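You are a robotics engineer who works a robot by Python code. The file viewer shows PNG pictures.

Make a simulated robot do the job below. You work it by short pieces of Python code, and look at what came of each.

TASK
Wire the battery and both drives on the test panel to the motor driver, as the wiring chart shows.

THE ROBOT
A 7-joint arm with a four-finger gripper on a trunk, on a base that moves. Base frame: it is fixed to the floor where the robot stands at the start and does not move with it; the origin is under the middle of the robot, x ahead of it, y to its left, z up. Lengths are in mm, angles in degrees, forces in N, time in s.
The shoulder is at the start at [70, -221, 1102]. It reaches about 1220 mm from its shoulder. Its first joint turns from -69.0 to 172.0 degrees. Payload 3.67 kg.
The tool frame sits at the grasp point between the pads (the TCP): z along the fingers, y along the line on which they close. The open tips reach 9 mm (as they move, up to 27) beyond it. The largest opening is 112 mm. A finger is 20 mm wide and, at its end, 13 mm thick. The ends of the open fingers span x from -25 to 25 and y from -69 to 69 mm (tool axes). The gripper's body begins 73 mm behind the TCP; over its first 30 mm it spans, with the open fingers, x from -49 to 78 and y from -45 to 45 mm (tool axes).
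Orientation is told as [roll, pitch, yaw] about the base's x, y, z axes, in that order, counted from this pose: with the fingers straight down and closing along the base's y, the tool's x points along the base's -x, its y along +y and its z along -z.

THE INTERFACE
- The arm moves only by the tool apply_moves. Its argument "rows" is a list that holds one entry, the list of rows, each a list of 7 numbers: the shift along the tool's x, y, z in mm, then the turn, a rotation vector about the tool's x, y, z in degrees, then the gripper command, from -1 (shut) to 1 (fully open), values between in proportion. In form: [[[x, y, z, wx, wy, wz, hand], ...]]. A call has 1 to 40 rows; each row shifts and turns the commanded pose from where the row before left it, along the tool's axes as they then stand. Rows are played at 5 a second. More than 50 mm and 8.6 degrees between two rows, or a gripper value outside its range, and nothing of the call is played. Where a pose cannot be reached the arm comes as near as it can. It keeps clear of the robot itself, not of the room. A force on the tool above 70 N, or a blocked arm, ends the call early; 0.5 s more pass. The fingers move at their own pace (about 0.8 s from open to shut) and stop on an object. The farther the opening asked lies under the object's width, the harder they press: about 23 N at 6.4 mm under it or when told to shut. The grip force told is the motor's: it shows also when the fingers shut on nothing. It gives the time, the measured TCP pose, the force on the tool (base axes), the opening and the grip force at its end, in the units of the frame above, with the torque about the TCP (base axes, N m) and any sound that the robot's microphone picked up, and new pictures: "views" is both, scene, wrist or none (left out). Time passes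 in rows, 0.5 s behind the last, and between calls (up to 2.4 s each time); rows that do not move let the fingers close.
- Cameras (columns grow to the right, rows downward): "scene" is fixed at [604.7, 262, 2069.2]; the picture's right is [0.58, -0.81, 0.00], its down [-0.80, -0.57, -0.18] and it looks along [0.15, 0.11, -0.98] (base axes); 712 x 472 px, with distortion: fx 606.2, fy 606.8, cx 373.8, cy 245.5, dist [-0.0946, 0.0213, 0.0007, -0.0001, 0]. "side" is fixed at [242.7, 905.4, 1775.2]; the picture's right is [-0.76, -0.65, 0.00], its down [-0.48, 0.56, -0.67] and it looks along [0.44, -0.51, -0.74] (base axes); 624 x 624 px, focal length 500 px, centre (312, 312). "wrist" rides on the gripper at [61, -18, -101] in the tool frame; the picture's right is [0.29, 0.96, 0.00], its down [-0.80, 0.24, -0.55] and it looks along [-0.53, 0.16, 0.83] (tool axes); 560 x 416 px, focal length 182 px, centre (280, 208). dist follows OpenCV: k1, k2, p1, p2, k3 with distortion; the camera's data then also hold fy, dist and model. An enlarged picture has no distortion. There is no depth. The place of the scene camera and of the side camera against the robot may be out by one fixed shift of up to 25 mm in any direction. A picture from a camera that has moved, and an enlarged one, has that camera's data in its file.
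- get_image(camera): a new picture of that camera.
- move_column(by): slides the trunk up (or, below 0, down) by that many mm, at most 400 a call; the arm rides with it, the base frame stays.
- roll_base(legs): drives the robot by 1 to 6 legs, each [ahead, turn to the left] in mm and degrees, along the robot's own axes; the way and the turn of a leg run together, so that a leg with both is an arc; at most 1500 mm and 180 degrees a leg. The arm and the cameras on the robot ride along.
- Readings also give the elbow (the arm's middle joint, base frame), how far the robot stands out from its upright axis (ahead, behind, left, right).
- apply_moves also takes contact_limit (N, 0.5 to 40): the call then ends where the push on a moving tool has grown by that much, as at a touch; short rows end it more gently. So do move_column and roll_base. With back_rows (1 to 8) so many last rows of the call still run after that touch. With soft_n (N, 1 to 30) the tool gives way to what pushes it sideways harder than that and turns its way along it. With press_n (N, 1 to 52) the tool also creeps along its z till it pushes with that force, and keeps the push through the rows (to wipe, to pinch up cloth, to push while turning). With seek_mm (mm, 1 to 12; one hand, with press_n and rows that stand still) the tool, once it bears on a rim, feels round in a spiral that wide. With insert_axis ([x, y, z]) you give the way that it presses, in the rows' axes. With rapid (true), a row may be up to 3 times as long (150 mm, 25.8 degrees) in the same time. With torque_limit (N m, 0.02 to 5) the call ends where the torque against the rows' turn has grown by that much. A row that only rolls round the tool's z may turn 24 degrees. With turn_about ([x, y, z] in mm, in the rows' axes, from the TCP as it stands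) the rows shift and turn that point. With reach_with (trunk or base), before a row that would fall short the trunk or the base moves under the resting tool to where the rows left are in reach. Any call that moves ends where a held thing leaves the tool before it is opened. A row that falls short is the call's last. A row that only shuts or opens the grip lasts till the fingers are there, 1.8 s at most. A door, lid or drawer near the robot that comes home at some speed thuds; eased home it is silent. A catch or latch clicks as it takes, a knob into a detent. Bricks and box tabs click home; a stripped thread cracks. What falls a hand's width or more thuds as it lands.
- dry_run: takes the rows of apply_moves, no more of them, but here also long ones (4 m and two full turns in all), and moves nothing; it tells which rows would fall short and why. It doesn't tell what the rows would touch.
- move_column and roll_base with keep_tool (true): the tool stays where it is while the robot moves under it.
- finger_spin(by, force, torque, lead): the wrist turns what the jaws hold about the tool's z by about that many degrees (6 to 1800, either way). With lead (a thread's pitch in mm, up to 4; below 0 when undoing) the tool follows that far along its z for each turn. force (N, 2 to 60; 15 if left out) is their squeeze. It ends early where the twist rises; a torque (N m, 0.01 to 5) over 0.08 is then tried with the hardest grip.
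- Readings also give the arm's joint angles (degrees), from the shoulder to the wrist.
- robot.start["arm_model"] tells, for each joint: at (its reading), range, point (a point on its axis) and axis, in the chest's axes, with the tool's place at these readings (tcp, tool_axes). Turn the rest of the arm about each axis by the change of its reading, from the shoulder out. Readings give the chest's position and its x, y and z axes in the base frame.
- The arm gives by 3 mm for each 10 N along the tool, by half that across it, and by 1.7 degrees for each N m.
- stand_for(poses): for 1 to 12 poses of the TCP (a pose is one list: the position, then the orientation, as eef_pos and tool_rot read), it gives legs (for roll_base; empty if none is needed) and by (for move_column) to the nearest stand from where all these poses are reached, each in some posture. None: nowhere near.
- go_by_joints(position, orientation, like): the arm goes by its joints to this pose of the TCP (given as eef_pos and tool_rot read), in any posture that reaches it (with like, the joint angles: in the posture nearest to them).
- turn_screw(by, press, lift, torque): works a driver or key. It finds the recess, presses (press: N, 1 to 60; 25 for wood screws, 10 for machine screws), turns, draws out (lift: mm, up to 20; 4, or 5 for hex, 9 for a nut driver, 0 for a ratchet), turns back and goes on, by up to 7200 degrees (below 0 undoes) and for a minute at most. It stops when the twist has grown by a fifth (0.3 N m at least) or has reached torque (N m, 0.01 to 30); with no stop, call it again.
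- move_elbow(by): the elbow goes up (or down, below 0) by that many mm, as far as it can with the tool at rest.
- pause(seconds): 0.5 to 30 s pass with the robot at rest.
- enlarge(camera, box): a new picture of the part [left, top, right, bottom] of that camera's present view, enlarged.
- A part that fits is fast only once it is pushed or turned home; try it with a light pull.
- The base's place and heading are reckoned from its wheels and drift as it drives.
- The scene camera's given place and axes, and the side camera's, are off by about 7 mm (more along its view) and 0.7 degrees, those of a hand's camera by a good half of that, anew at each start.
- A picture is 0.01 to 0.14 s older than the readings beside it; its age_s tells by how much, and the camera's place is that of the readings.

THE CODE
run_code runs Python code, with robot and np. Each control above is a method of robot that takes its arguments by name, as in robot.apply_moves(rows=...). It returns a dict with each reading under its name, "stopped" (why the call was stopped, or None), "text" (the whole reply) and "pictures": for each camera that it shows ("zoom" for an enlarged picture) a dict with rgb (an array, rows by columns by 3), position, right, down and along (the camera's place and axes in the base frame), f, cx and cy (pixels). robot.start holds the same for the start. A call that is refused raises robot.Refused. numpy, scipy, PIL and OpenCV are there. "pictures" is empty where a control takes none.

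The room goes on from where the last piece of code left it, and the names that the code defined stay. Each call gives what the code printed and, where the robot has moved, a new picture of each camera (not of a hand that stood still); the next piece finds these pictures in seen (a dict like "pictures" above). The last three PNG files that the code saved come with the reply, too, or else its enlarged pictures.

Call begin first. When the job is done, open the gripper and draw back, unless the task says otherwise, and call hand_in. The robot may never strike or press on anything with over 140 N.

Request:
begin()

```text
The code runs in /workdir/runs/start0.
time: 0.0
eef_pos: [619.4, -129.6, 1331.5]
tool_rot: [0.0, 0.1, 0.1]
wrist_force: [-0.6, 0.5, 0.1]
ft_torque: [-0.01, -0.01, 0.02]
finger_gap: 112.2
gripper_force: 0.1
joint angles: [169.6, 16.0, 27.5, 97.1, -19.2, -81.3, 28.7]
elbow: [191.6, -346.5, 1592.2]
trunk travel left (down, up): [-550.0, 290.0]
robot x, y, heading: [0.2, 2.2, -0.2]
stands out: [676.0, 280.0, 300.0, 437.0]
chest position: [-0.1, -0.4, 1103.0]
chest axes: [[1.0, 0.0, -0.0001], [0.0, 1.0, 0.0003], [0.0001, -0.0003, 1.0]]
at 0 s; pictures: scene, wrist, side
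```

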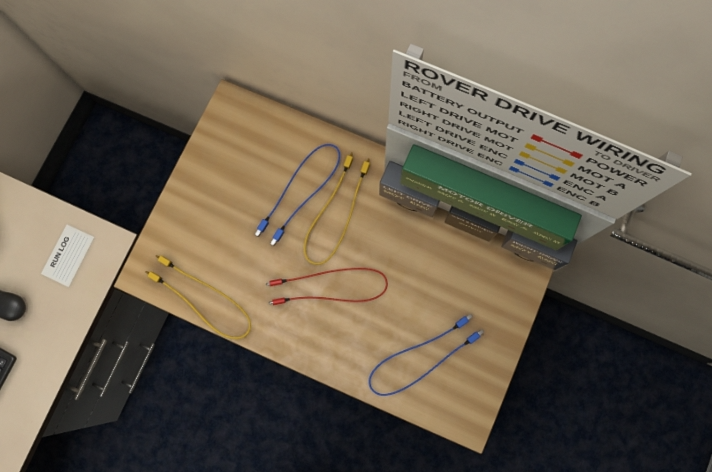

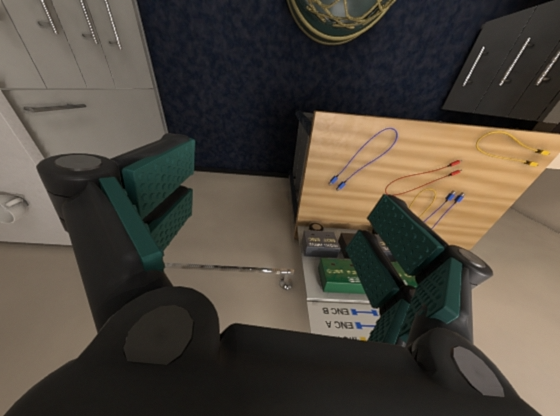

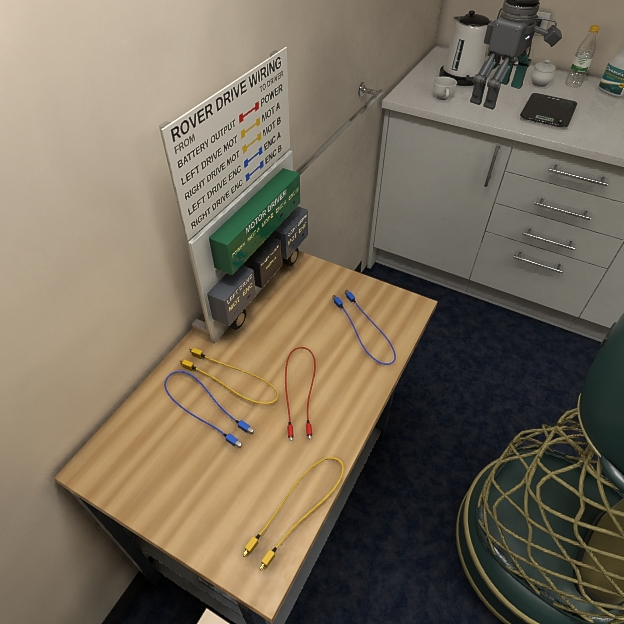

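```python
import json
print({k:v for k,v in robot.start.items() if k not in ('pictures','text')})
for k,v in robot.start['pictures'].items():
    print(k,{a:b for a,b in v.items() if a!='rgb'})
r=robot.enlarge(camera='side',box=[150,40,330,220])
r=robot.enlarge(camera='side',box=[190,180,330,340])
r=robot.enlarge(camera='scene',box=[370,130,600,290])
```

```text
{'stopped': None, 'time': 0.0, 'eef_pos': [619.4, -129.6, 1331.5], 'tool_rot': [0.0, 0.1, 0.1], 'wrist_force': [-0.6, 0.5, 0.1], 'ft_torque': [-0.01, -0.01, 0.02], 'finger_gap': 112.2, 'gripper_force': 0.1, 'joint angles': [169.6, 16.0, 27.5, 97.1, -19.2, -81.3, 28.7], 'elbow': [191.6, -346.5, 1592.2], 'trunk travel left (down, up)': [-550.0, 290.0], 'robot x, y, heading': [0.2, 2.2, -0.2], 'stands out': [676.0, 280.0, 300.0, 437.0], 'chest position': [-0.1, -0.4, 1103.0], 'chest axes': [[1.0, 0.0, -0.0001], [0.0, 1.0, 0.0003], [0.0001, -0.0003, 1.0]], 'arm_model': {'at': [169.6, 16.05, 27.46, 97.09, -19.17, -81.29, 28.66], 'range': [[-66.0, 170.0], [-23.0, 147.0], [-147.0, 147.0], [2.0, 144.0], [-164.0, 164.0], [-115.0, 115.0], [-172.0, 172.0]], 'point': [[69.9, -135.8, 0.1], [69.9, -221.1, 0.2], [96.9, -264.2, 147.6], [192.8, -348.5, 490.5], [336.4, -283.8, 501.4], [619.5, -129.1, 452.0], [619.5, -129.1, 397.0]], 'axis': [[0.0, -1.0, 0.0003], [0.9836, -0.0001, -0.1805], [0.1734, -0.2762, 0.9453], [-0.4094, 0.8528, 0.3242], [0.8675, 0.4739, -0.1513], [0.4795, -0.8775, 0.0004], [0.0002, -0.0003, -1.0]], 'slides': [False, False, False, False, False, False, False], 'tcp': [619.6, -129.1, 230.5], 'tool_axes': [[-1.0, 0.0002, -0.0002], [0.0002, 1.0, -0.0003], [0.0002, -0.0003, -1.0]]}}
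scene {'position': array([ 604.7,  262. , 2069.2]), 'right': array([ 0.5809, -0.814 ,  0.    ]), 'down': array([-0.8003, -0.5711, -0.1826]), 'along': array([ 0.1486,  0.1061, -0.9832]), 'f': 606.2, 'cx': 373.8, 'cy': 245.5, 'fy': 606.8, 'dist': array([-0.0946,  0.0213,  0.0007, -0.0001,  0.    ]), 'model': 'radial', 'age_s': 0.114}
wrist {'position': array([ 559.1, -147.5, 1432.7]), 'right': array([-2.876e-01,  9.578e-01,  9.000e-04]), 'down': array([0.7979, 0.239 , 0.5535]), 'along': array([ 0.5298,  0.1599, -0.8329]), 'f': 181.5, 'cx': 280.0, 'cy': 208.0, 'age_s': 0.139}
side {'position': array([ 242.7,  905.4, 1775.2]), 'right': array([-0.7587, -0.6515,  0.    ]), 'down': array([-0.4846,  0.5643, -0.6684]), 'along': array([ 0.4354, -0.5071, -0.7438]), 'f': 500.5, 'cx': 312.0, 'cy': 312.0, 'age_s': 0.11}
at 0 s; pictures: 002_zoom.png, 003_zoom.png, 004_zoom.png
```

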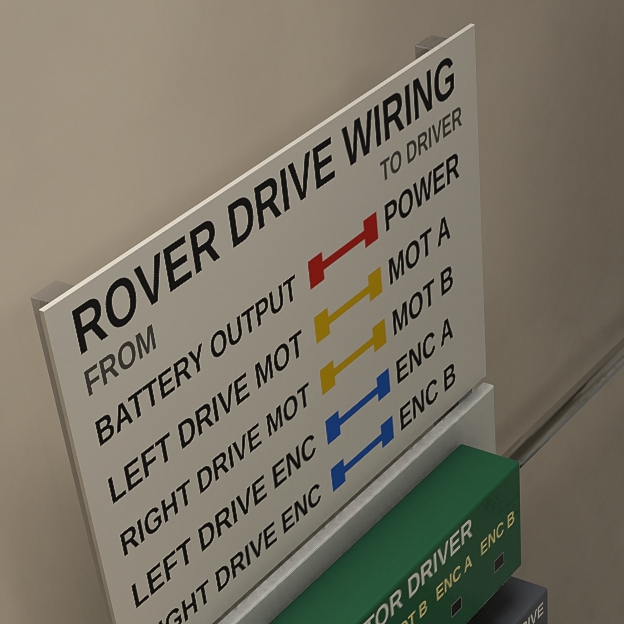

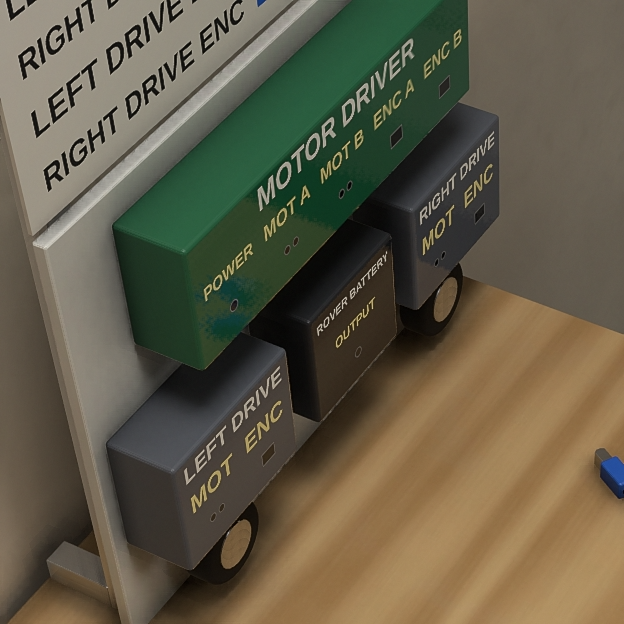

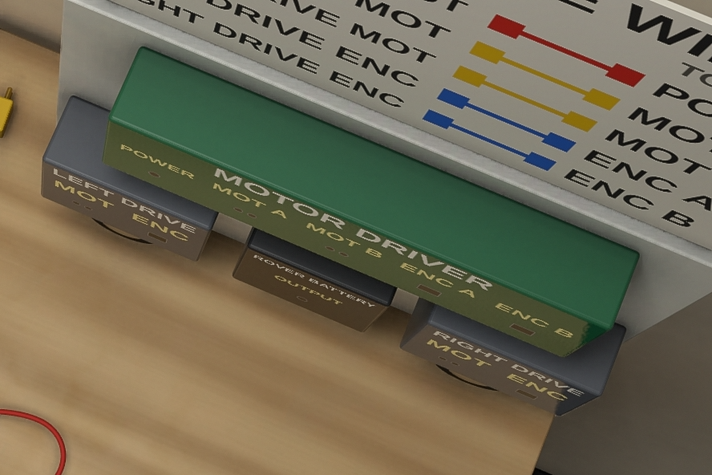

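```python
r=robot.enlarge(camera='side',box=[170,335,230,395])
r=robot.enlarge(camera='side',box=[210,400,330,460])
r=robot.enlarge(camera='side',box=[230,520,290,580])
```

```text
at 0 s; pictures: 005_zoom.png, 006_zoom.png, 007_zoom.png
```

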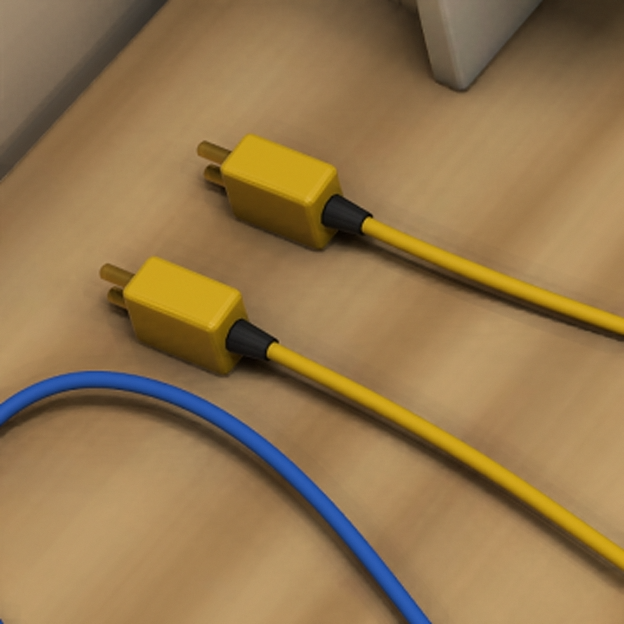

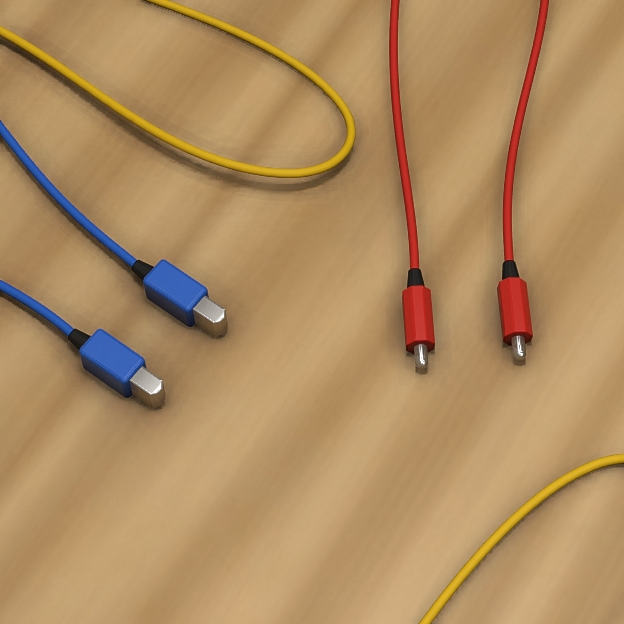

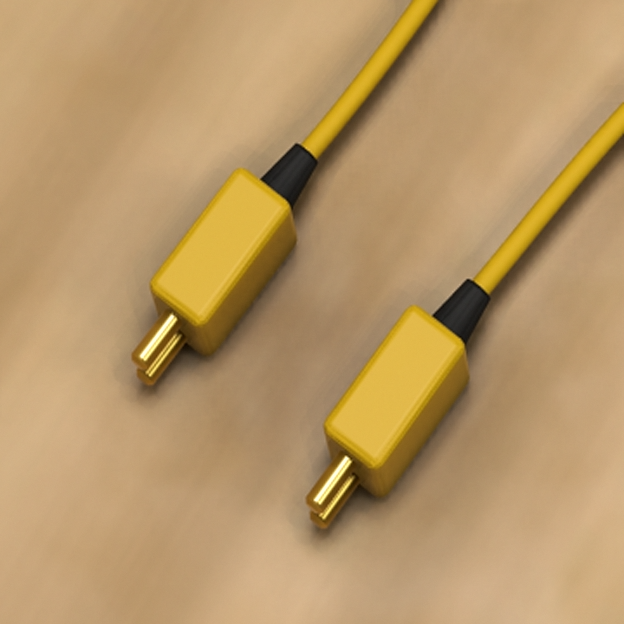

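```python
r=robot.enlarge(camera='scene',box=[240,205,310,255])
r=robot.enlarge(camera='scene',box=[250,265,320,315])
r=robot.enlarge(camera='scene',box=[325,140,395,190])
```

```text
at 0 s; pictures: 008_zoom.png, 009_zoom.png, 010_zoom.png
```

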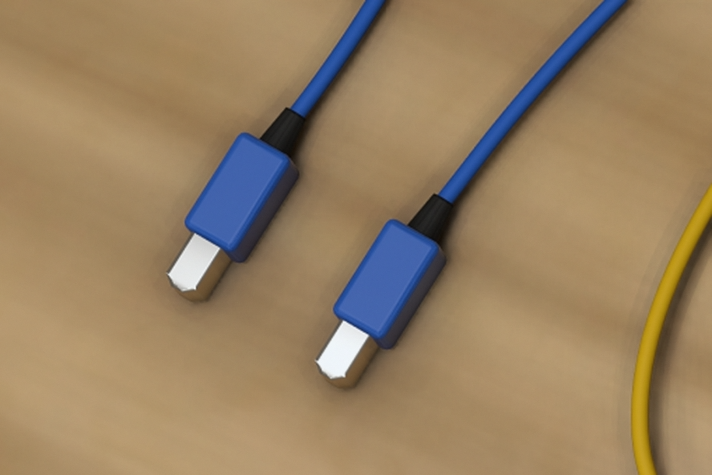

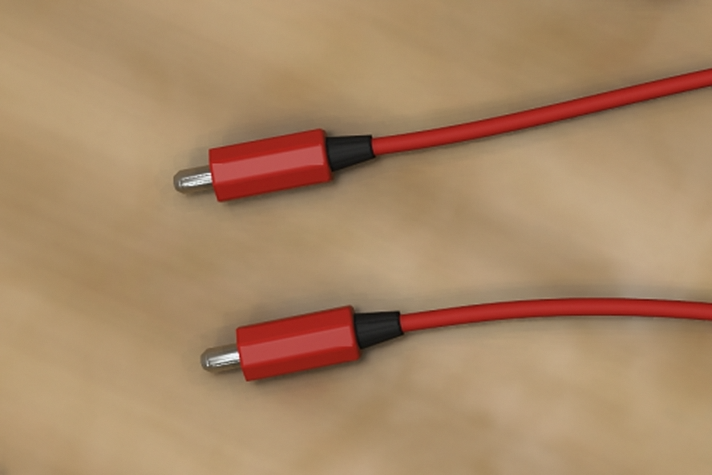

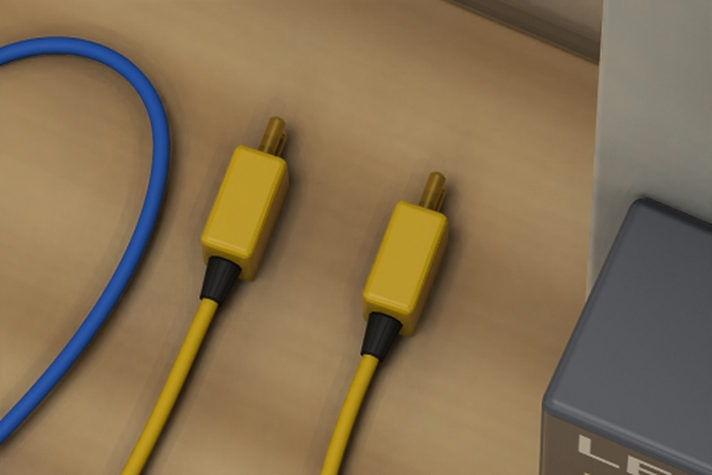

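```python
import cv2
from PIL import Image
from scipy.spatial.transform import Rotation as Rot
np.set_printoptions(precision=2,suppress=True,linewidth=160)
def ray(p,u,v):
    f=p['f']; fy=p.get('fy',f) or f
    if p.get('dist') is not None:
        K=np.array([[f,0,p['cx']],[0,fy,p['cy']],[0,0,1]])
        x,y=cv2.undistortPoints(np.array([[[u,v]]],float),K,np.array(p['dist']))[0,0]
    else:
        x=(u-p['cx'])/f;y=(v-p['cy'])/fy
    d=np.array(p['along'])+x*np.array(p['right'])+y*np.array(p['down'])
    return np.array(p['position'],float),d/np.linalg.norm(d)
def proj(p,X):
    d=np.array(X,float)-p['position']
    z=d@p['along'];x=d@p['right']/z;y=d@p['down']/z
    f=p['f']; fy=p.get('fy',f) or f
    if p.get('dist') is not None:
        k1,k2,p1,p2,k3=p['dist'];r2=x*x+y*y;c=1+k1*r2+k2*r2*r2+k3*r2**3
        x,y=x*c+2*p1*x*y+p2*(r2+2*x*x),y*c+p1*(r2+2*y*y)+2*p2*x*y
    return np.array([p['cx']+f*x,p['cy']+fy*y])
def tri(*rs):
    A=np.zeros((3,3));b=np.zeros(3)
    for o,d in rs:
        M=np.eye(3)-np.outer(d,d);A+=M;b+=M@o
    X=np.linalg.solve(A,b)
    return X,[np.linalg.norm(np.cross(X-o,d)) for o,d in rs]
def onz(p,u,v,z):
    o,d=ray(p,u,v);return o+d*(z-o[2])/d[2]
def onplane(p,u,v,P0,n):
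    o,d=ray(p,u,v);return o+d*((np.array(P0)-o)@n)/(d@n)
S0=robot.start['pictures']['scene'];D0=robot.start['pictures']['side']
for nm,a,b in [('c1',(223,77),(56,480)),('c2',(113,287),(275,622)),('c3',(484,453),(438,301)),('red1',(274,283),(290,431)),('red2',(277,301),(309,430)),
  ('b1',(261,227),(233,440)),('b2',(277,235),(245,427)),('y1',(348,160),(187,365)),('y2',(365,166),(198,353)),('y3',(163,261),(251,545)),('y4',(154,277),(268,557)),('b3',(463,321),(338,301)),('b4',(474,337),(350,296)),
  ('chartTL',(394,50),(162,124)),('chartTR',(691,173),(286,47))]:
    print(nm,*tri(ray(S0,*a),ray(D0,*b)))
Z1=robot.enlarge(camera='side',box=[215,235,275,295])['pictures']['zoom']
Z2=robot.enlarge(camera='side',box=[260,185,320,245])['pictures']['zoom']
Z3=robot.enlarge(camera='side',box=[220,270,280,330])['pictures']['zoom']
print({a:b for a,b in Z1.items() if a!='rgb'})
```

```text
c1 [922.66 919.87 775.18] [np.float64(2.6544315114666026), np.float64(2.6544315114668318)]
c2 [401.39 809.28 787.45] [np.float64(5.302988126501259), np.float64(5.302988126501131)]
c3 [584.65 -32.34 779.58] [np.float64(7.5797566242592085), np.float64(7.579756624259241)]
red1 [616.36 528.96 800.43] [np.float64(9.260918736957104), np.float64(9.260918736957255)]
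red2 [588.69 500.33 798.48] [np.float64(7.950623272257041), np.float64(7.950623272257104)]
b1 [694.96 624.49 800.83] [np.float64(7.901962972325736), np.float64(7.901962972325611)]
b2 [700.42 585.79 797.38] [np.float64(6.751145684819678), np.float64(6.751145684819618)]
y1 [924.79 560.58 797.37] [np.float64(6.6245399925074215), np.float64(6.624539992507424)]
y2 [933.7  520.77 797.95] [np.float64(4.85248947213599), np.float64(4.852489472136195)]
y3 [513.52 749.67 806.24] [np.float64(7.899364528764001), np.float64(7.899364528764119)]
y4 [475.55 744.01 805.71] [np.float64(8.073300833651833), np.float64(8.073300833651718)]
b3 [781.83 158.18 795.75] [np.float64(8.080998164086733), np.float64(8.080998164086955)]
b4 [768.62 121.02 794.61] [np.float64(9.059009911597261), np.float64(9.059009911597173)]
chartTL [ 937.16  468.47 1364.78] [np.float64(6.340245253200823), np.float64(6.340245253200673)]
chartTR [1026.82   69.97 1353.31] [np.float64(5.591591895129331), np.float64(5.591591895129272)]
{'position': array([ 242.7,  905.4, 1775.2]), 'right': array([-0.76, -0.65,  0.  ]), 'down': array([-0.48,  0.56, -0.67]), 'along': array([ 0.44, -0.51, -0.74]), 'f': 5205.4, 'cx': 1008.8, 'cy': 800.8, 'age_s': 0.11}
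at 0 s; pictures: 011_zoom.png, 012_zoom.png, 013_zoom.png
```

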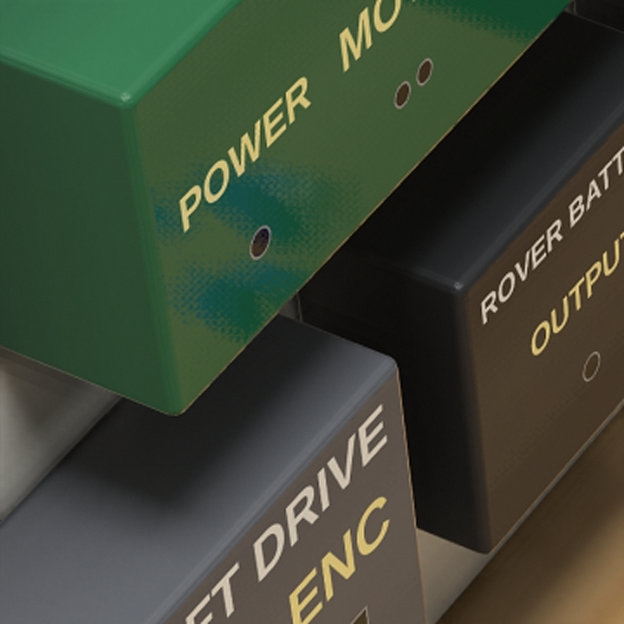

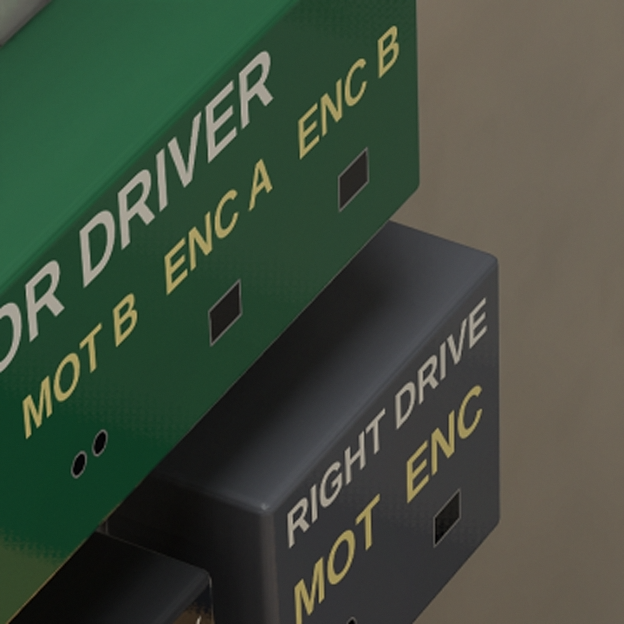

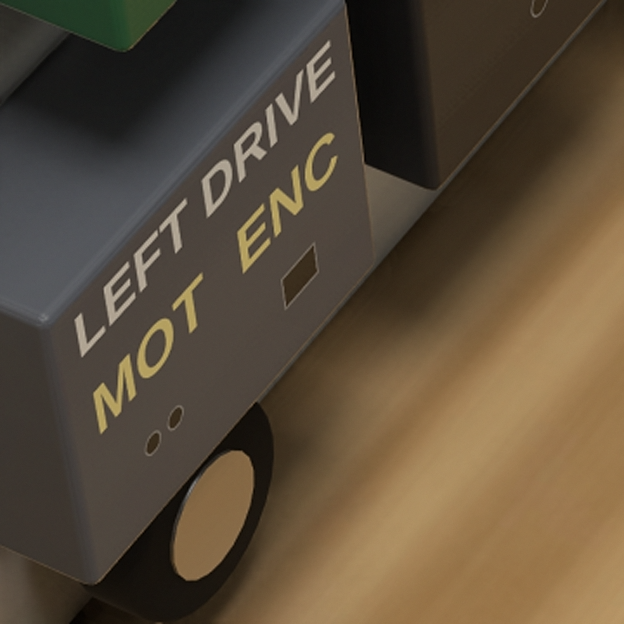

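```python
Z4=robot.enlarge(camera='scene',box=[375,165,465,225])['pictures']['zoom']
Z5=robot.enlarge(camera='scene',box=[440,190,530,250])['pictures']['zoom']
Z6=robot.enlarge(camera='scene',box=[490,210,580,270])['pictures']['zoom']
```

```text
at 0 s; pictures: 014_zoom.png, 015_zoom.png, 016_zoom.png
```

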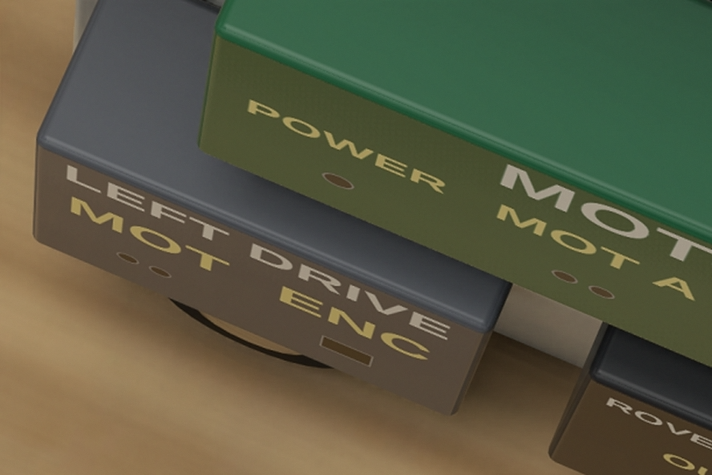

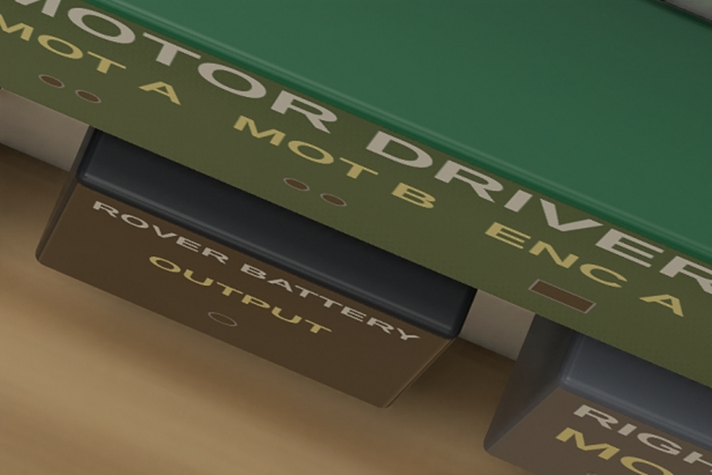

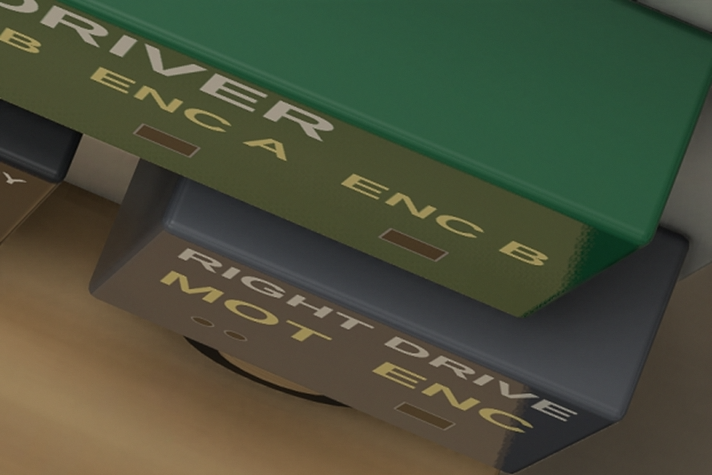

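```python
sock={}
for nm,a,b in [('POWER',(Z4,338,181),(Z1,260,243)),('MOTA1',(Z4,565,276),(Z1,402,95)),('MOTA2',(Z4,602,292),(Z1,424,72)),
 ('MOTB1',(Z5,296,185),(Z2,79,464)),('MOTB2',(Z5,333,200),(Z2,100,441)),('ENCA',(Z6,167,141),(Z2,225,313)),('ENCB',(Z6,413,245),(Z2,353,179)),
 ('LM1',(Z4,128,258),(Z3,153,443)),('LM2',(Z4,160,272),(Z3,175,418)),('LE',(Z4,346,351),(Z3,300,276)),('BAT',(Z5,222,319),(Z1,591,366)),('RE',(Z6,424,416),(Z2,447,517))]:
    X,e=tri(ray(*a),ray(*b));sock[nm]=X;print(nm,X,np.round(e,1))
print(robot.start['text'])
```

```text
POWER [ 898.85  375.58 1027.58] [7.2 7.2]
MOTA1 [ 910.51  321.33 1027.25] [7.2 7.2]
MOTA2 [ 912.4   312.51 1027.1 ] [7.3 7.3]
MOTB1 [ 922.68  262.75 1027.22] [7.4 7.4]
MOTB2 [ 924.52  253.99 1027.56] [7.4 7.4]
ENCA [ 936.36  199.55 1026.34] [7.5 7.5]
ENCB [ 948.61  141.09 1026.48] [7.7 7.7]
LM1 [888.52 421.78 894.01] [7.7 7.7]
LM2 [890.35 413.09 893.86] [7.8 7.8]
LE [900.95 362.83 893.6 ] [7.8 7.8]
BAT [923.28 258.48 893.09] [8. 8.]
RE [956.87  99.22 892.38] [8.3 8.3]
time: 0.0
eef_pos: [619.4, -129.6, 1331.5]
tool_rot: [0.0, 0.1, 0.1]
wrist_force: [-0.6, 0.5, 0.1]
ft_torque: [-0.01, -0.01, 0.02]
finger_gap: 112.2
gripper_force: 0.1
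joint angles: [169.6, 16.0, 27.5, 97.1, -19.2, -81.3, 28.7]
elbow: [191.6, -346.5, 1592.2]
trunk travel left (down, up): [-550.0, 290.0]
robot x, y, heading: [0.2, 2.2, -0.2]
stands out: [676.0, 280.0, 300.0, 437.0]
chest position: [-0.1, -0.4, 1103.0]
chest axes: [[1.0, 0.0, -0.0001], [0.0, 1.0, 0.0003], [0.0001, -0.0003, 1.0]]
at 0 s; pictures: none, as the robot has not moved
```

```python
R0=np.diag([-1.,1,-1])
def rpy2R(rpy): return Rot.from_euler('xyz',rpy,degrees=True).as_matrix()@R0
def R2rpy(R): return Rot.from_matrix(R@R0.T).as_euler('xyz',degrees=True)
ST={'r':robot.start,'hand':1.0}
def upd(r):
    if 'eef_pos' in r: ST['r']=r
    return r
def pose():
    r=ST['r'];return np.array(r['eef_pos'],float),rpy2R(r['tool_rot'])
def brief(r=None):
    r=r or ST['r']
    print('t',r.get('time'),'pos',r['eef_pos'],'rot',r['tool_rot'],'F',r['wrist_force'],'T',r['ft_torque'],'gap',r['finger_gap'],'gf',r['gripper_force'],'q',r['joint angles'],'stop',r['stopped'])
def mkrows(p0,Ra,p1,Rb,hand,step=40,astep=7.5,nmin=1):
    rv=Rot.from_matrix(Ra.T@Rb).as_rotvec()
    n=int(max(nmin,np.ceil(np.linalg.norm(p1-p0)/step),np.ceil(np.degrees(np.linalg.norm(rv))/astep)))
    rows=[];R=Ra.copy();dR=Rot.from_rotvec(rv/n).as_matrix()
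    for i in range(n):
        d=R.T@((p1-p0)/n)
        rows.append([*map(float,d),*map(float,np.degrees(rv/n)),float(hand)])
        R=R@dR
    return rows
def play(rows,**kw):
    r=None
    for i in range(0,len(rows),40):
        r=upd(robot.apply_moves(rows=[rows[i:i+40]],**kw))
        if r['stopped']: print('STOPPED',r['stopped']);break
    ST['hand']=rows[-1][6]
    return r
def goto(p,R=None,hand=None,step=40,astep=7.5,**kw):
    p0,Ra=pose()
    if R is None:R=Ra
    if hand is None: hand=ST['hand']
    return play(mkrows(p0,Ra,np.array(p,float),R,hand,step,astep),**kw)
def dry(p,R,hand=1):
    p0,Ra=pose()
    return robot.dry_run(rows=[mkrows(p0,Ra,np.array(p,float),R,hand,150,25)])
# own kinematics
AM=robot.start['arm_model']
q0=np.array(AM['at']);PT=np.array(AM['point']);AX=np.array(AM['axis']);AX/=np.linalg.norm(AX,axis=1)[:,None];QR=np.array(AM['range'])
def fk(q,chest=(0,0,1103),head=0,full=False):
    R=np.eye(3);t=np.zeros(3);pts=[];axs=[]
    for i in range(7):
        pts.append(R@PT[i]+t);axs.append(R@AX[i])
        Ri=Rot.from_rotvec(AX[i]*np.radians(q[i]-q0[i])).as_matrix()
        t=t+R@(PT[i]-Ri@PT[i]);R=R@Ri
    H=Rot.from_euler('z',head,degrees=True).as_matrix()
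    p=H@(R@np.array(AM['tcp'])+t)+chest;Rt=H@R@np.array(AM['tool_axes']).T
    if full: return p,Rt,np.array(pts)@H.T+chest,np.array(axs)@H.T
    return p,Rt
print(fk(q0))
print(fk(np.zeros(7),full=True))
print(dry([600,300,1200],rpy2R([0,0,0]))['text'])
```

```text
(array([ 619.6, -129.1, 1333.5]), array([[-1.,  0.,  0.],
       [ 0.,  1., -0.],
       [-0., -0., -1.]]))
(array([  69.99, -221.41, -118.4 ]), array([[-1.,  0., -0.],
       [ 0.,  1., -0.],
       [ 0., -0., -1.]]), array([[  69.9 , -135.8 , 1103.1 ],
       [  69.91, -221.1 , 1103.05],
       [  69.96, -221.18,  947.12],
       [  33.38, -221.25,  583.06],
       [  69.96, -221.38,  429.47],
       [  69.94, -221.44,  103.1 ],
       [  69.94, -221.43,   48.1 ]]), array([[ 0., -1.,  0.],
       [-1., -0., -0.],
       [ 0., -0., -1.],
       [ 0.,  1., -0.],
       [ 0., -0., -1.],
       [-0., -1.,  0.],
       [-0., -0., -1.]]))
every row is in reach
at 0 s; pictures: scene, wrist, side
```

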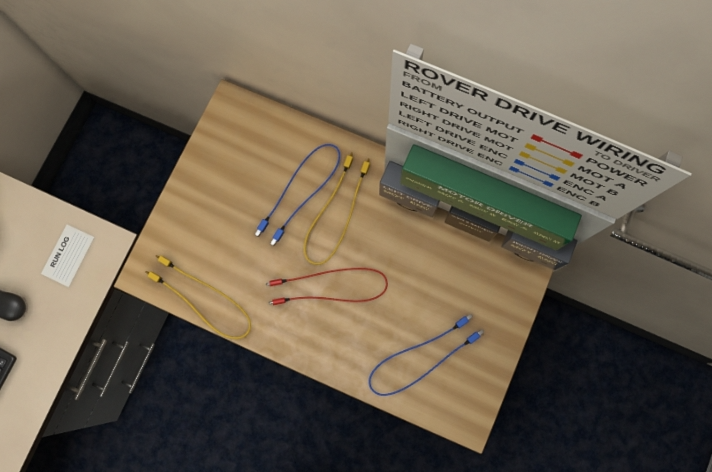

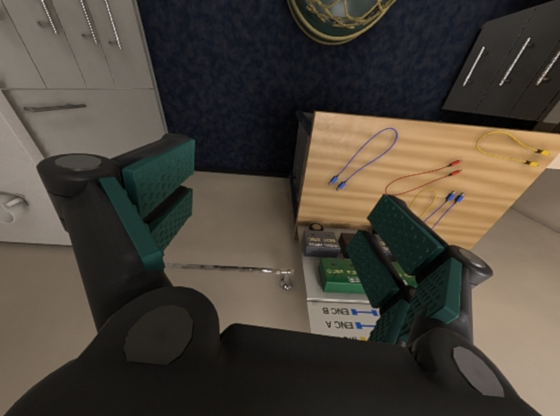

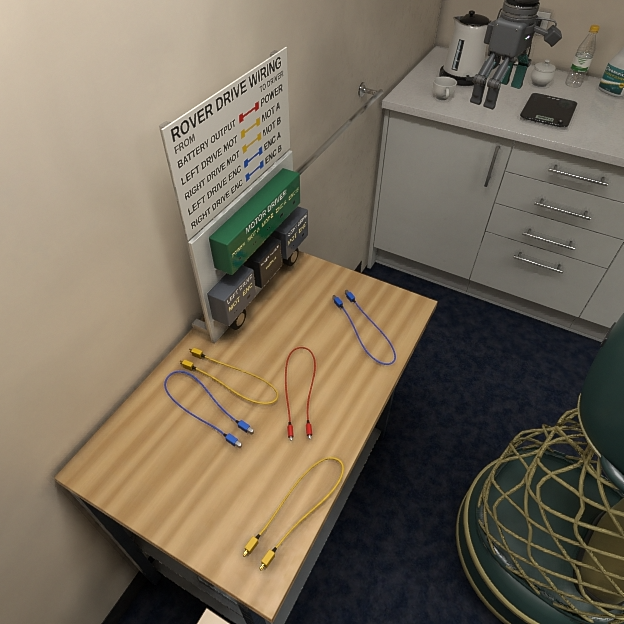

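```python
Z=robot.enlarge(camera='side',box=[450,0,570,120])['pictures']['zoom']
r=goto([600,380,1200],rpy2R([0,0,0]));brief()
p=robot.get_image(camera='side')['pictures']['side']
u,v=proj(p,pose()[0]+[0,0,70]);print(u,v)
Z=robot.enlarge(camera='side',box=[int(u-100),int(v-100),int(u+100),int(v+100)])['pictures']['zoom']
```

```text
t 5.5 pos [601.9, 382.5, 1200.9] rot [0.0, 0.1, 0.1] F [1.0, 0.8, -0.1] T [-0.02, -0.02, -0.03] gap 112.2 gf 0.2 q [134.8, -13.4, 71.7, 69.0, -38.8, -83.9, 72.0] stop None
354.81170422347964 229.02903420960757
at 6 s; pictures: scene, wrist, side, 019_zoom.png, 022_zoom.png
```

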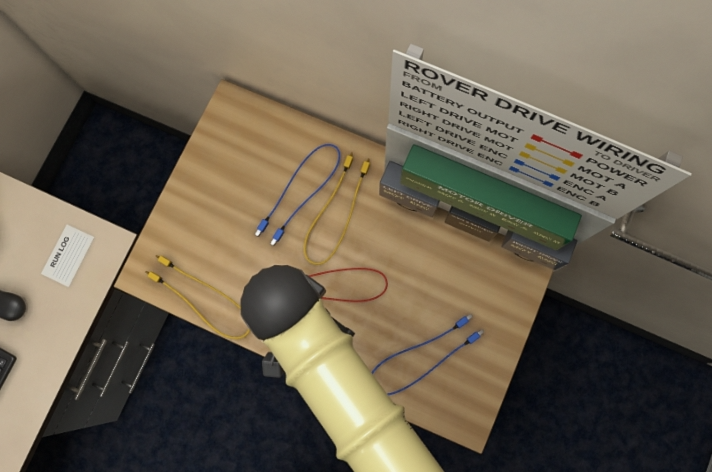

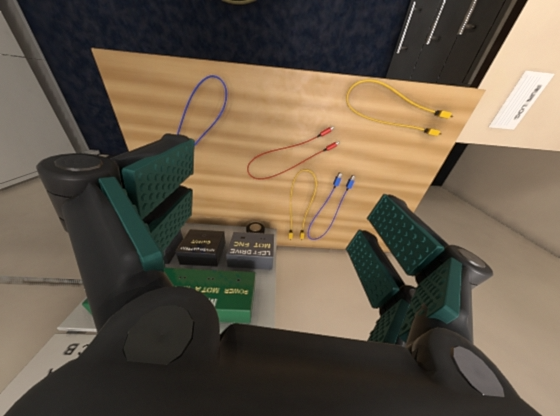

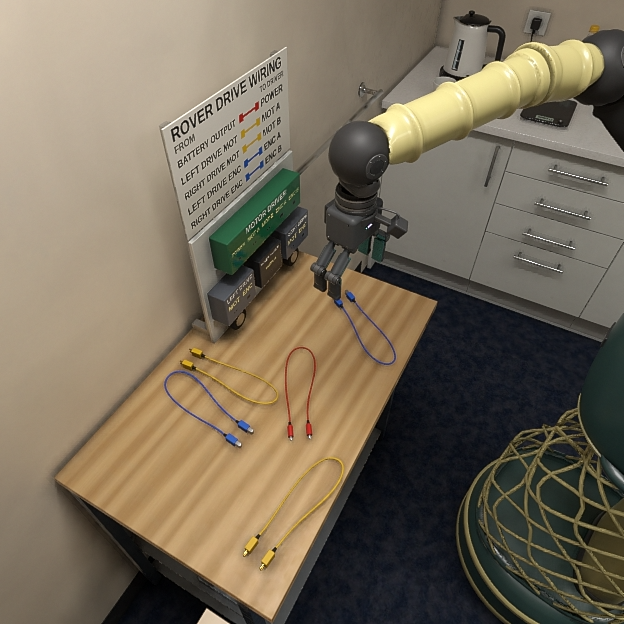

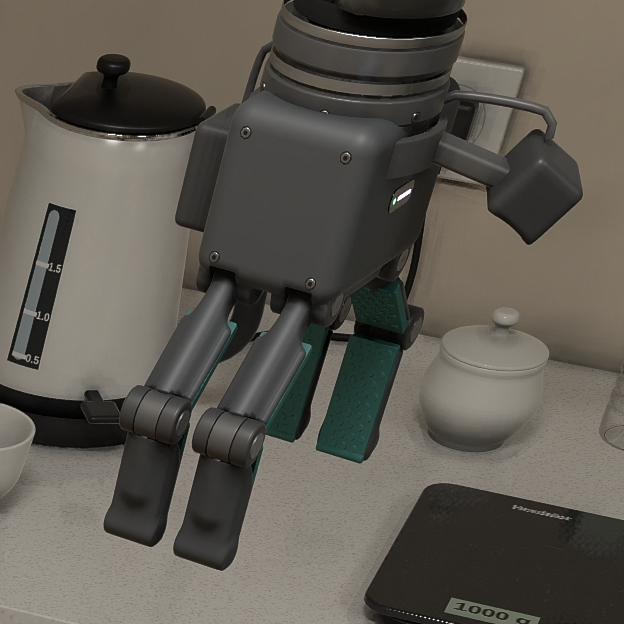

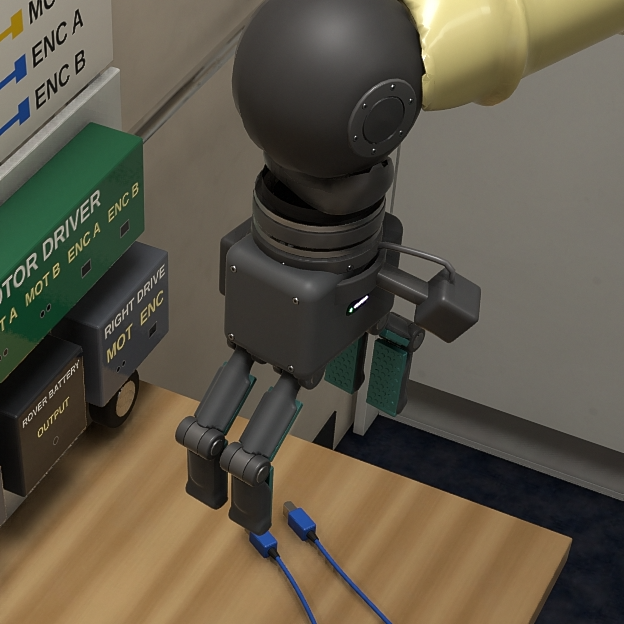

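```python
def hold(h,n=5,**kw): return play([[0,0,0,0,0,0,h]]*n,**kw)
def g2h(g): return g/112*2-1
for g in [60,30,13]:
    r=hold(g2h(g));brief()
Wc=robot.get_image(camera='wrist')['pictures']['wrist']
Za=robot.enlarge(camera='side',box=[300,190,420,310])['pictures']['zoom']
Zb=robot.enlarge(camera='wrist',box=[180,110,400,274])['pictures']['zoom']
```

```text
t 7.8 pos [602.5, 381.3, 1201.0] rot [0.0, 0.1, 0.1] F [0.4, 0.2, 0.8] T [0.03, 0.01, 0.02] gap 59.5 gf 0.0 q [134.8, -13.3, 71.7, 69.0, -38.7, -83.9, 71.9] stop None
t 9.2 pos [602.3, 381.2, 1200.5] rot [0.0, 0.1, 0.1] F [-0.1, 0.0, 0.2] T [0.04, -0.02, 0.01] gap 29.9 gf 0.1 q [134.8, -13.3, 71.7, 69.1, -38.7, -83.8, 71.9] stop None
t 10.7 pos [602.7, 381.9, 1201.2] rot [0.0, 0.1, 0.1] F [-0.3, -0.1, 0.2] T [0.02, 0.02, 0.0] gap 12.5 gf 0.0 q [134.8, -13.3, 71.6, 69.0, -38.7, -83.8, 71.9] stop None
at 11 s; pictures: scene, wrist, side, 028_zoom.png, 029_zoom.png
```

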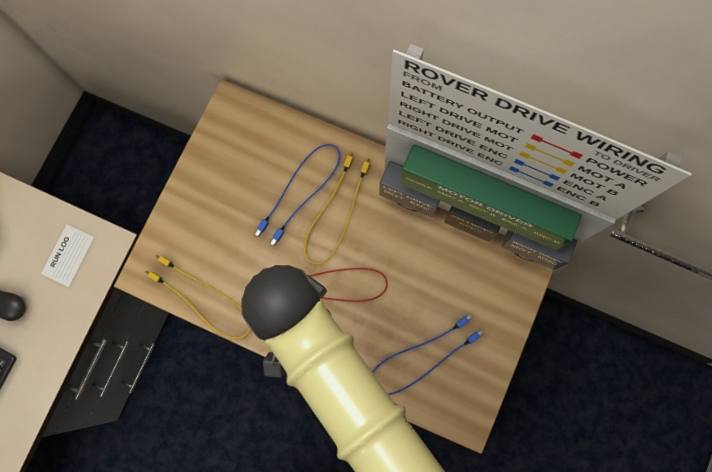

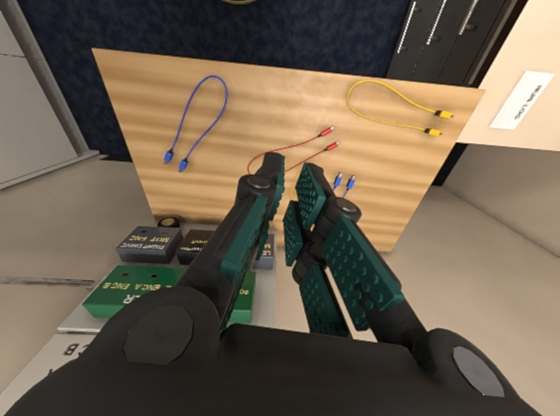

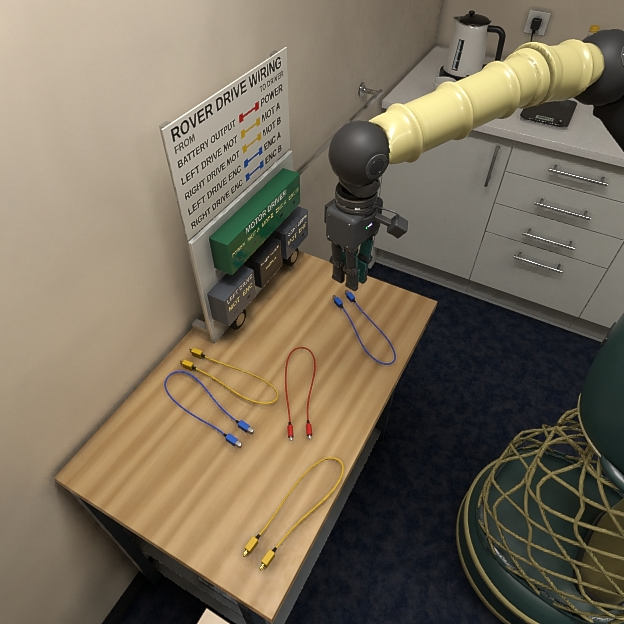

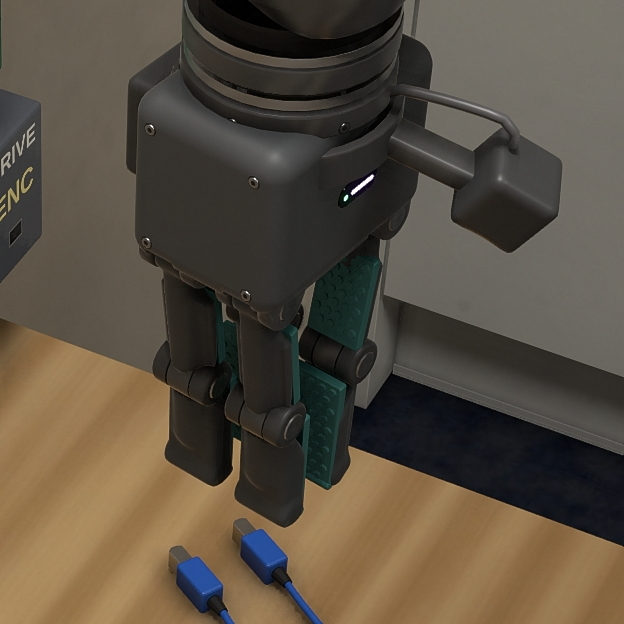

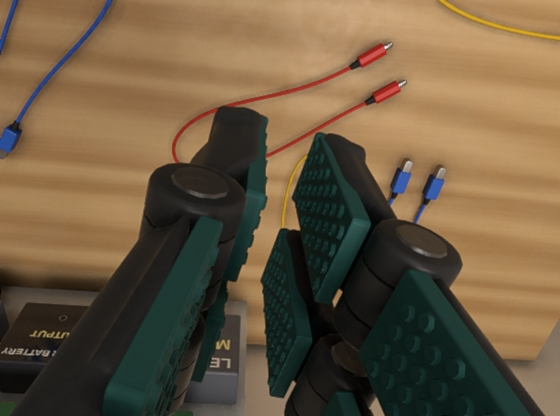

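```python
def totool(pic,p=None,R=None):
    if p is None: p,R=pose()
    q=dict(pic)
    q['position']=R.T@(np.array(pic['position'])-p)
    for k in('right','down','along'): q[k]=R.T@np.array(pic[k])
    return q
Zt=totool(Zb);print({a:b for a,b in Zt.items() if a!='rgb'})
for uv in [(321,133),(292,181),(353,220),(316,300),(281,230),(262,280),(270,395),(297,338)]:
    print(uv,onplane(Zt,*uv,[0,6.25,0],np.array([0,1,0])))
print(onplane(Zt,268,118,[0,-6.25,0],np.array([0,1,0])))
Image.fromarray(Zb['rgb']).resize((1120,832),Image.LANCZOS).save('a.png')
```

```text
{'position': array([ 61.31, -18.29, -99.39]), 'right': array([ 0.29,  0.96, -0.  ]), 'down': array([-0.8 ,  0.24, -0.55]), 'along': array([-0.53,  0.16,  0.83]), 'f': 460.4, 'cx': 254.6, 'cy': 248.6, 'age_s': 0.135}
(321, 133) [31.56  6.25  0.66]
(292, 181) [14.08  6.25 11.24]
(353, 220) [ 31.86   6.25 -38.59]
(316, 300) [ 15.88   6.25 -39.19]
(281, 230) [3.66 6.25 2.89]
(262, 280) [-13.1    6.25   2.51]
(270, 395) [ -9.78   6.25 -39.16]
(297, 338) [  6.33   6.25 -38.92]
[31.68 -6.25 -0.27]
at 11 s; pictures: a.png
```

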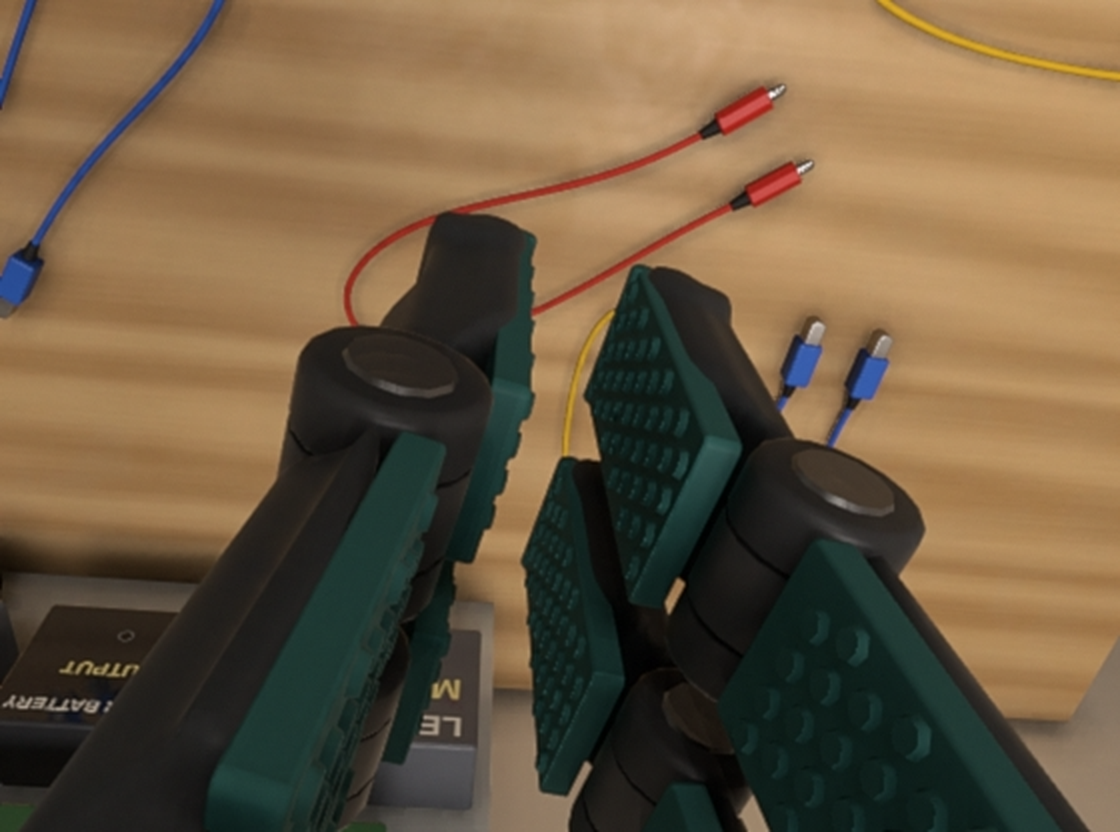

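```python
hold(1.0)
r=goto([450,380,1300],rpy2R([0,0,60]));brief()
W=robot.get_image(camera='wrist')['pictures']['wrist']
r=goto([450,330,1300],rpy2R([0,25,0]));brief()
Image.fromarray(W['rgb']).save('a.png')
```

```text
t 14.5 pos [449.9, 378.5, 1299.3] rot [-0.1, -0.2, 60.0] F [-0.1, 0.3, -0.1] T [0.02, -0.01, 0.02] gap 111.7 gf 0.1 q [137.0, -9.6, 91.1, 77.9, -43.5, -92.5, 29.0] stop None
t 16.7 pos [449.8, 330.4, 1300.2] rot [-0.5, 24.9, -0.7] F [0.5, -0.7, 0.7] T [0.0, -0.01, -0.02] gap 111.7 gf 0.0 q [138.1, -5.8, 80.2, 76.8, -15.8, -94.5, 79.2] stop None
at 17 s; pictures: scene, wrist, side, a.png
```

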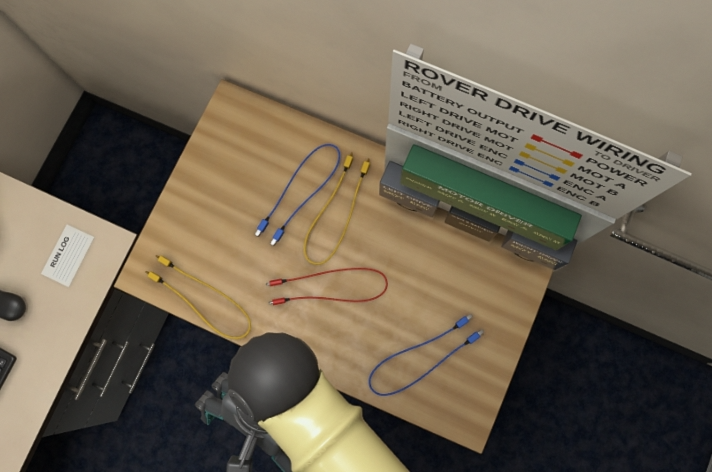

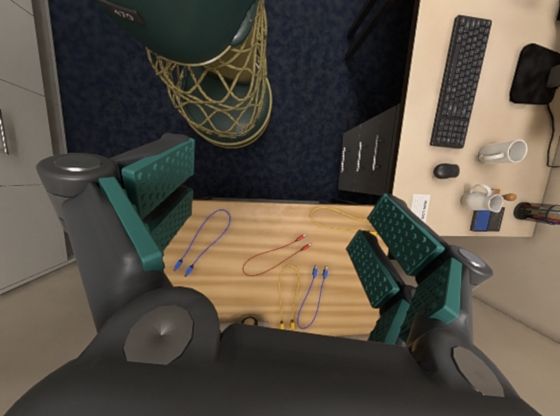

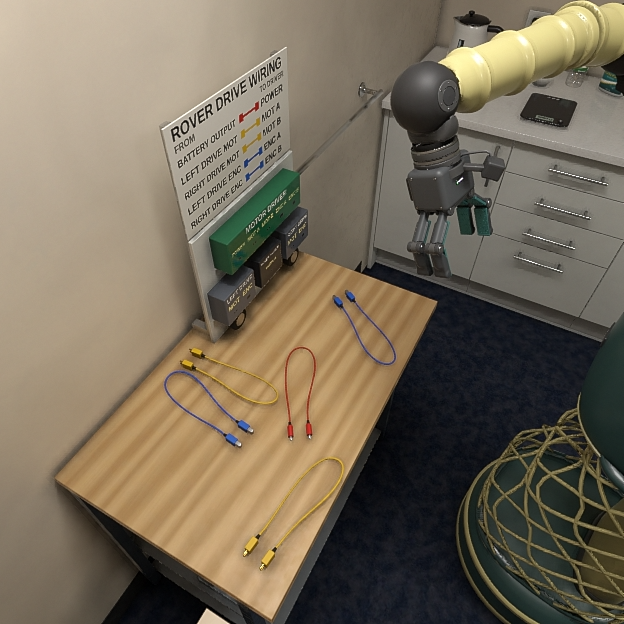

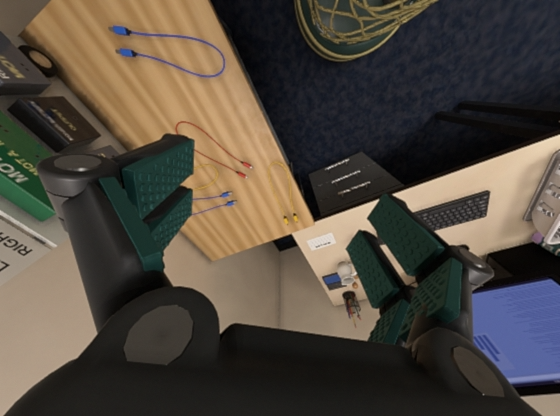

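```python
Wq=seen['wrist']
for uv in [(416,5),(402,100),(391,220)]: print('desk',onz(Wq,*uv,760))
for uv in [(342,133),(338,190)]: print('drawer floor',onz(Wq,*uv,0))
for uv in [(347,35),(349,62)]: print('leg',onz(Wq,*uv,0))
print('base',onz(Wq,272,110,100),onz(Wq,228,148,100))
print(onz(S0,137,233,760),onz(S0,20,470,760),onz(S0,43,437,0),onz(S0,117,420,0))
def ik(p,R,q,chest,head,iters=60,qref=None,w=0.0):
    q=np.array(q,float)
    for it in range(iters):
        pp,RR,pts,axs=fk(q,chest,head,True)
        e=np.r_[p-pp,300*Rot.from_matrix(R@RR.T).as_rotvec()]
        J=np.vstack([np.cross(axs,pp-pts).T,300*axs.T])
        Ji=J.T@np.linalg.inv(J@J.T+100*np.eye(6))
        dq=Ji@e
        m=np.abs(dq).max()
        if m>0.3:dq*=0.3/m
        q=np.clip(q+np.degrees(dq),QR[:,0],QR[:,1])
        if np.linalg.norm(e)<0.3:break
    return q,np.linalg.norm(e)
def chest():
    r=ST['r'];return np.array(r['chest position']),r['robot x, y, heading'][2]
print(fk(ST['r']['joint angles'],*chest())[0],pose()[0],ST['r']['trunk travel left (down, up)'],ST['r']['stands out'])
```

```text
desk [-254.83  686.69  760.  ]
desk [ 34.52 747.24 760.  ]
desk [464.39 866.98 760.  ]
drawer floor [-58.34 853.37   0.  ]
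drawer floor [369.5  958.23   0.  ]
leg [-699.06  681.93    0.  ]
leg [-541.01  750.96    0.  ]
base [-24.59 293.86 100.  ] [296.38  66.51 100.  ]
[518.09 851.09 760.  ] [-34.68 736.45 760.  ] [-272.12 1016.04    0.  ] [-71.99 843.09   0.  ]
[ 450.43  331.3  1299.73] [ 449.8  330.4 1300.2] [-550.0, 290.0] [606.0, 280.0, 410.0, 300.0]
at 17 s; pictures: none, as the robot has not moved
```

```python
r=goto([500,-100,1330],rpy2R([0,0,0]));brief()
r=goto([480,-280,1330],rpy2R([0,0,0]));brief();print(r['elbow'],r['stands out'])
r=upd(robot.roll_base(legs=[[0,74]]));print(r['text'])
```

```text
t 19.5 pos [500.1, -96.7, 1327.2] rot [0.5, 0.1, 0.1] F [0.1, 0.4, -0.4] T [-0.02, -0.02, -0.04] gap 111.7 gf 0.0 q [149.4, 39.6, 73.3, 110.4, -40.3, -96.7, 66.9] stop None
t 21.1 pos [480.6, -283.3, 1330.1] rot [0.2, 0.1, 0.2] F [0.7, 0.2, 0.6] T [-0.02, -0.01, -0.04] gap 111.7 gf 0.0 q [152.7, 58.1, 71.1, 113.3, -45.8, -109.4, 57.4] stop None
[223.7, -648.3, 1367.0] [542.0, 280.0, 300.0, 734.0]
time: 24.8
eef_pos: [402.6, 387.3, 1329.2]
tool_rot: [-0.2, -0.2, 74.8]
wrist_force: [0.1, -0.4, 0.2]
ft_torque: [0.01, -0.04, -0.01]
finger_gap: 111.7
gripper_force: 0.1
joint angles: [152.9, 58.0, 71.0, 113.5, -46.0, -109.3, 57.4]
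elbow: [679.5, 39.0, 1369.9]
trunk travel left (down, up): [-550.0, 290.0]
robot x, y, heading: [-2.8, -2.0, 74.6]
stands out: [541.0, 280.0, 300.0, 735.0]
chest position: [1.1, 0.1, 1102.2]
chest axes: [[0.2667, 0.9638, 0.0001], [-0.9638, 0.2667, 0.0007], [0.0007, -0.0003, 1.0]]
at 25 s; pictures: scene, wrist, side
```

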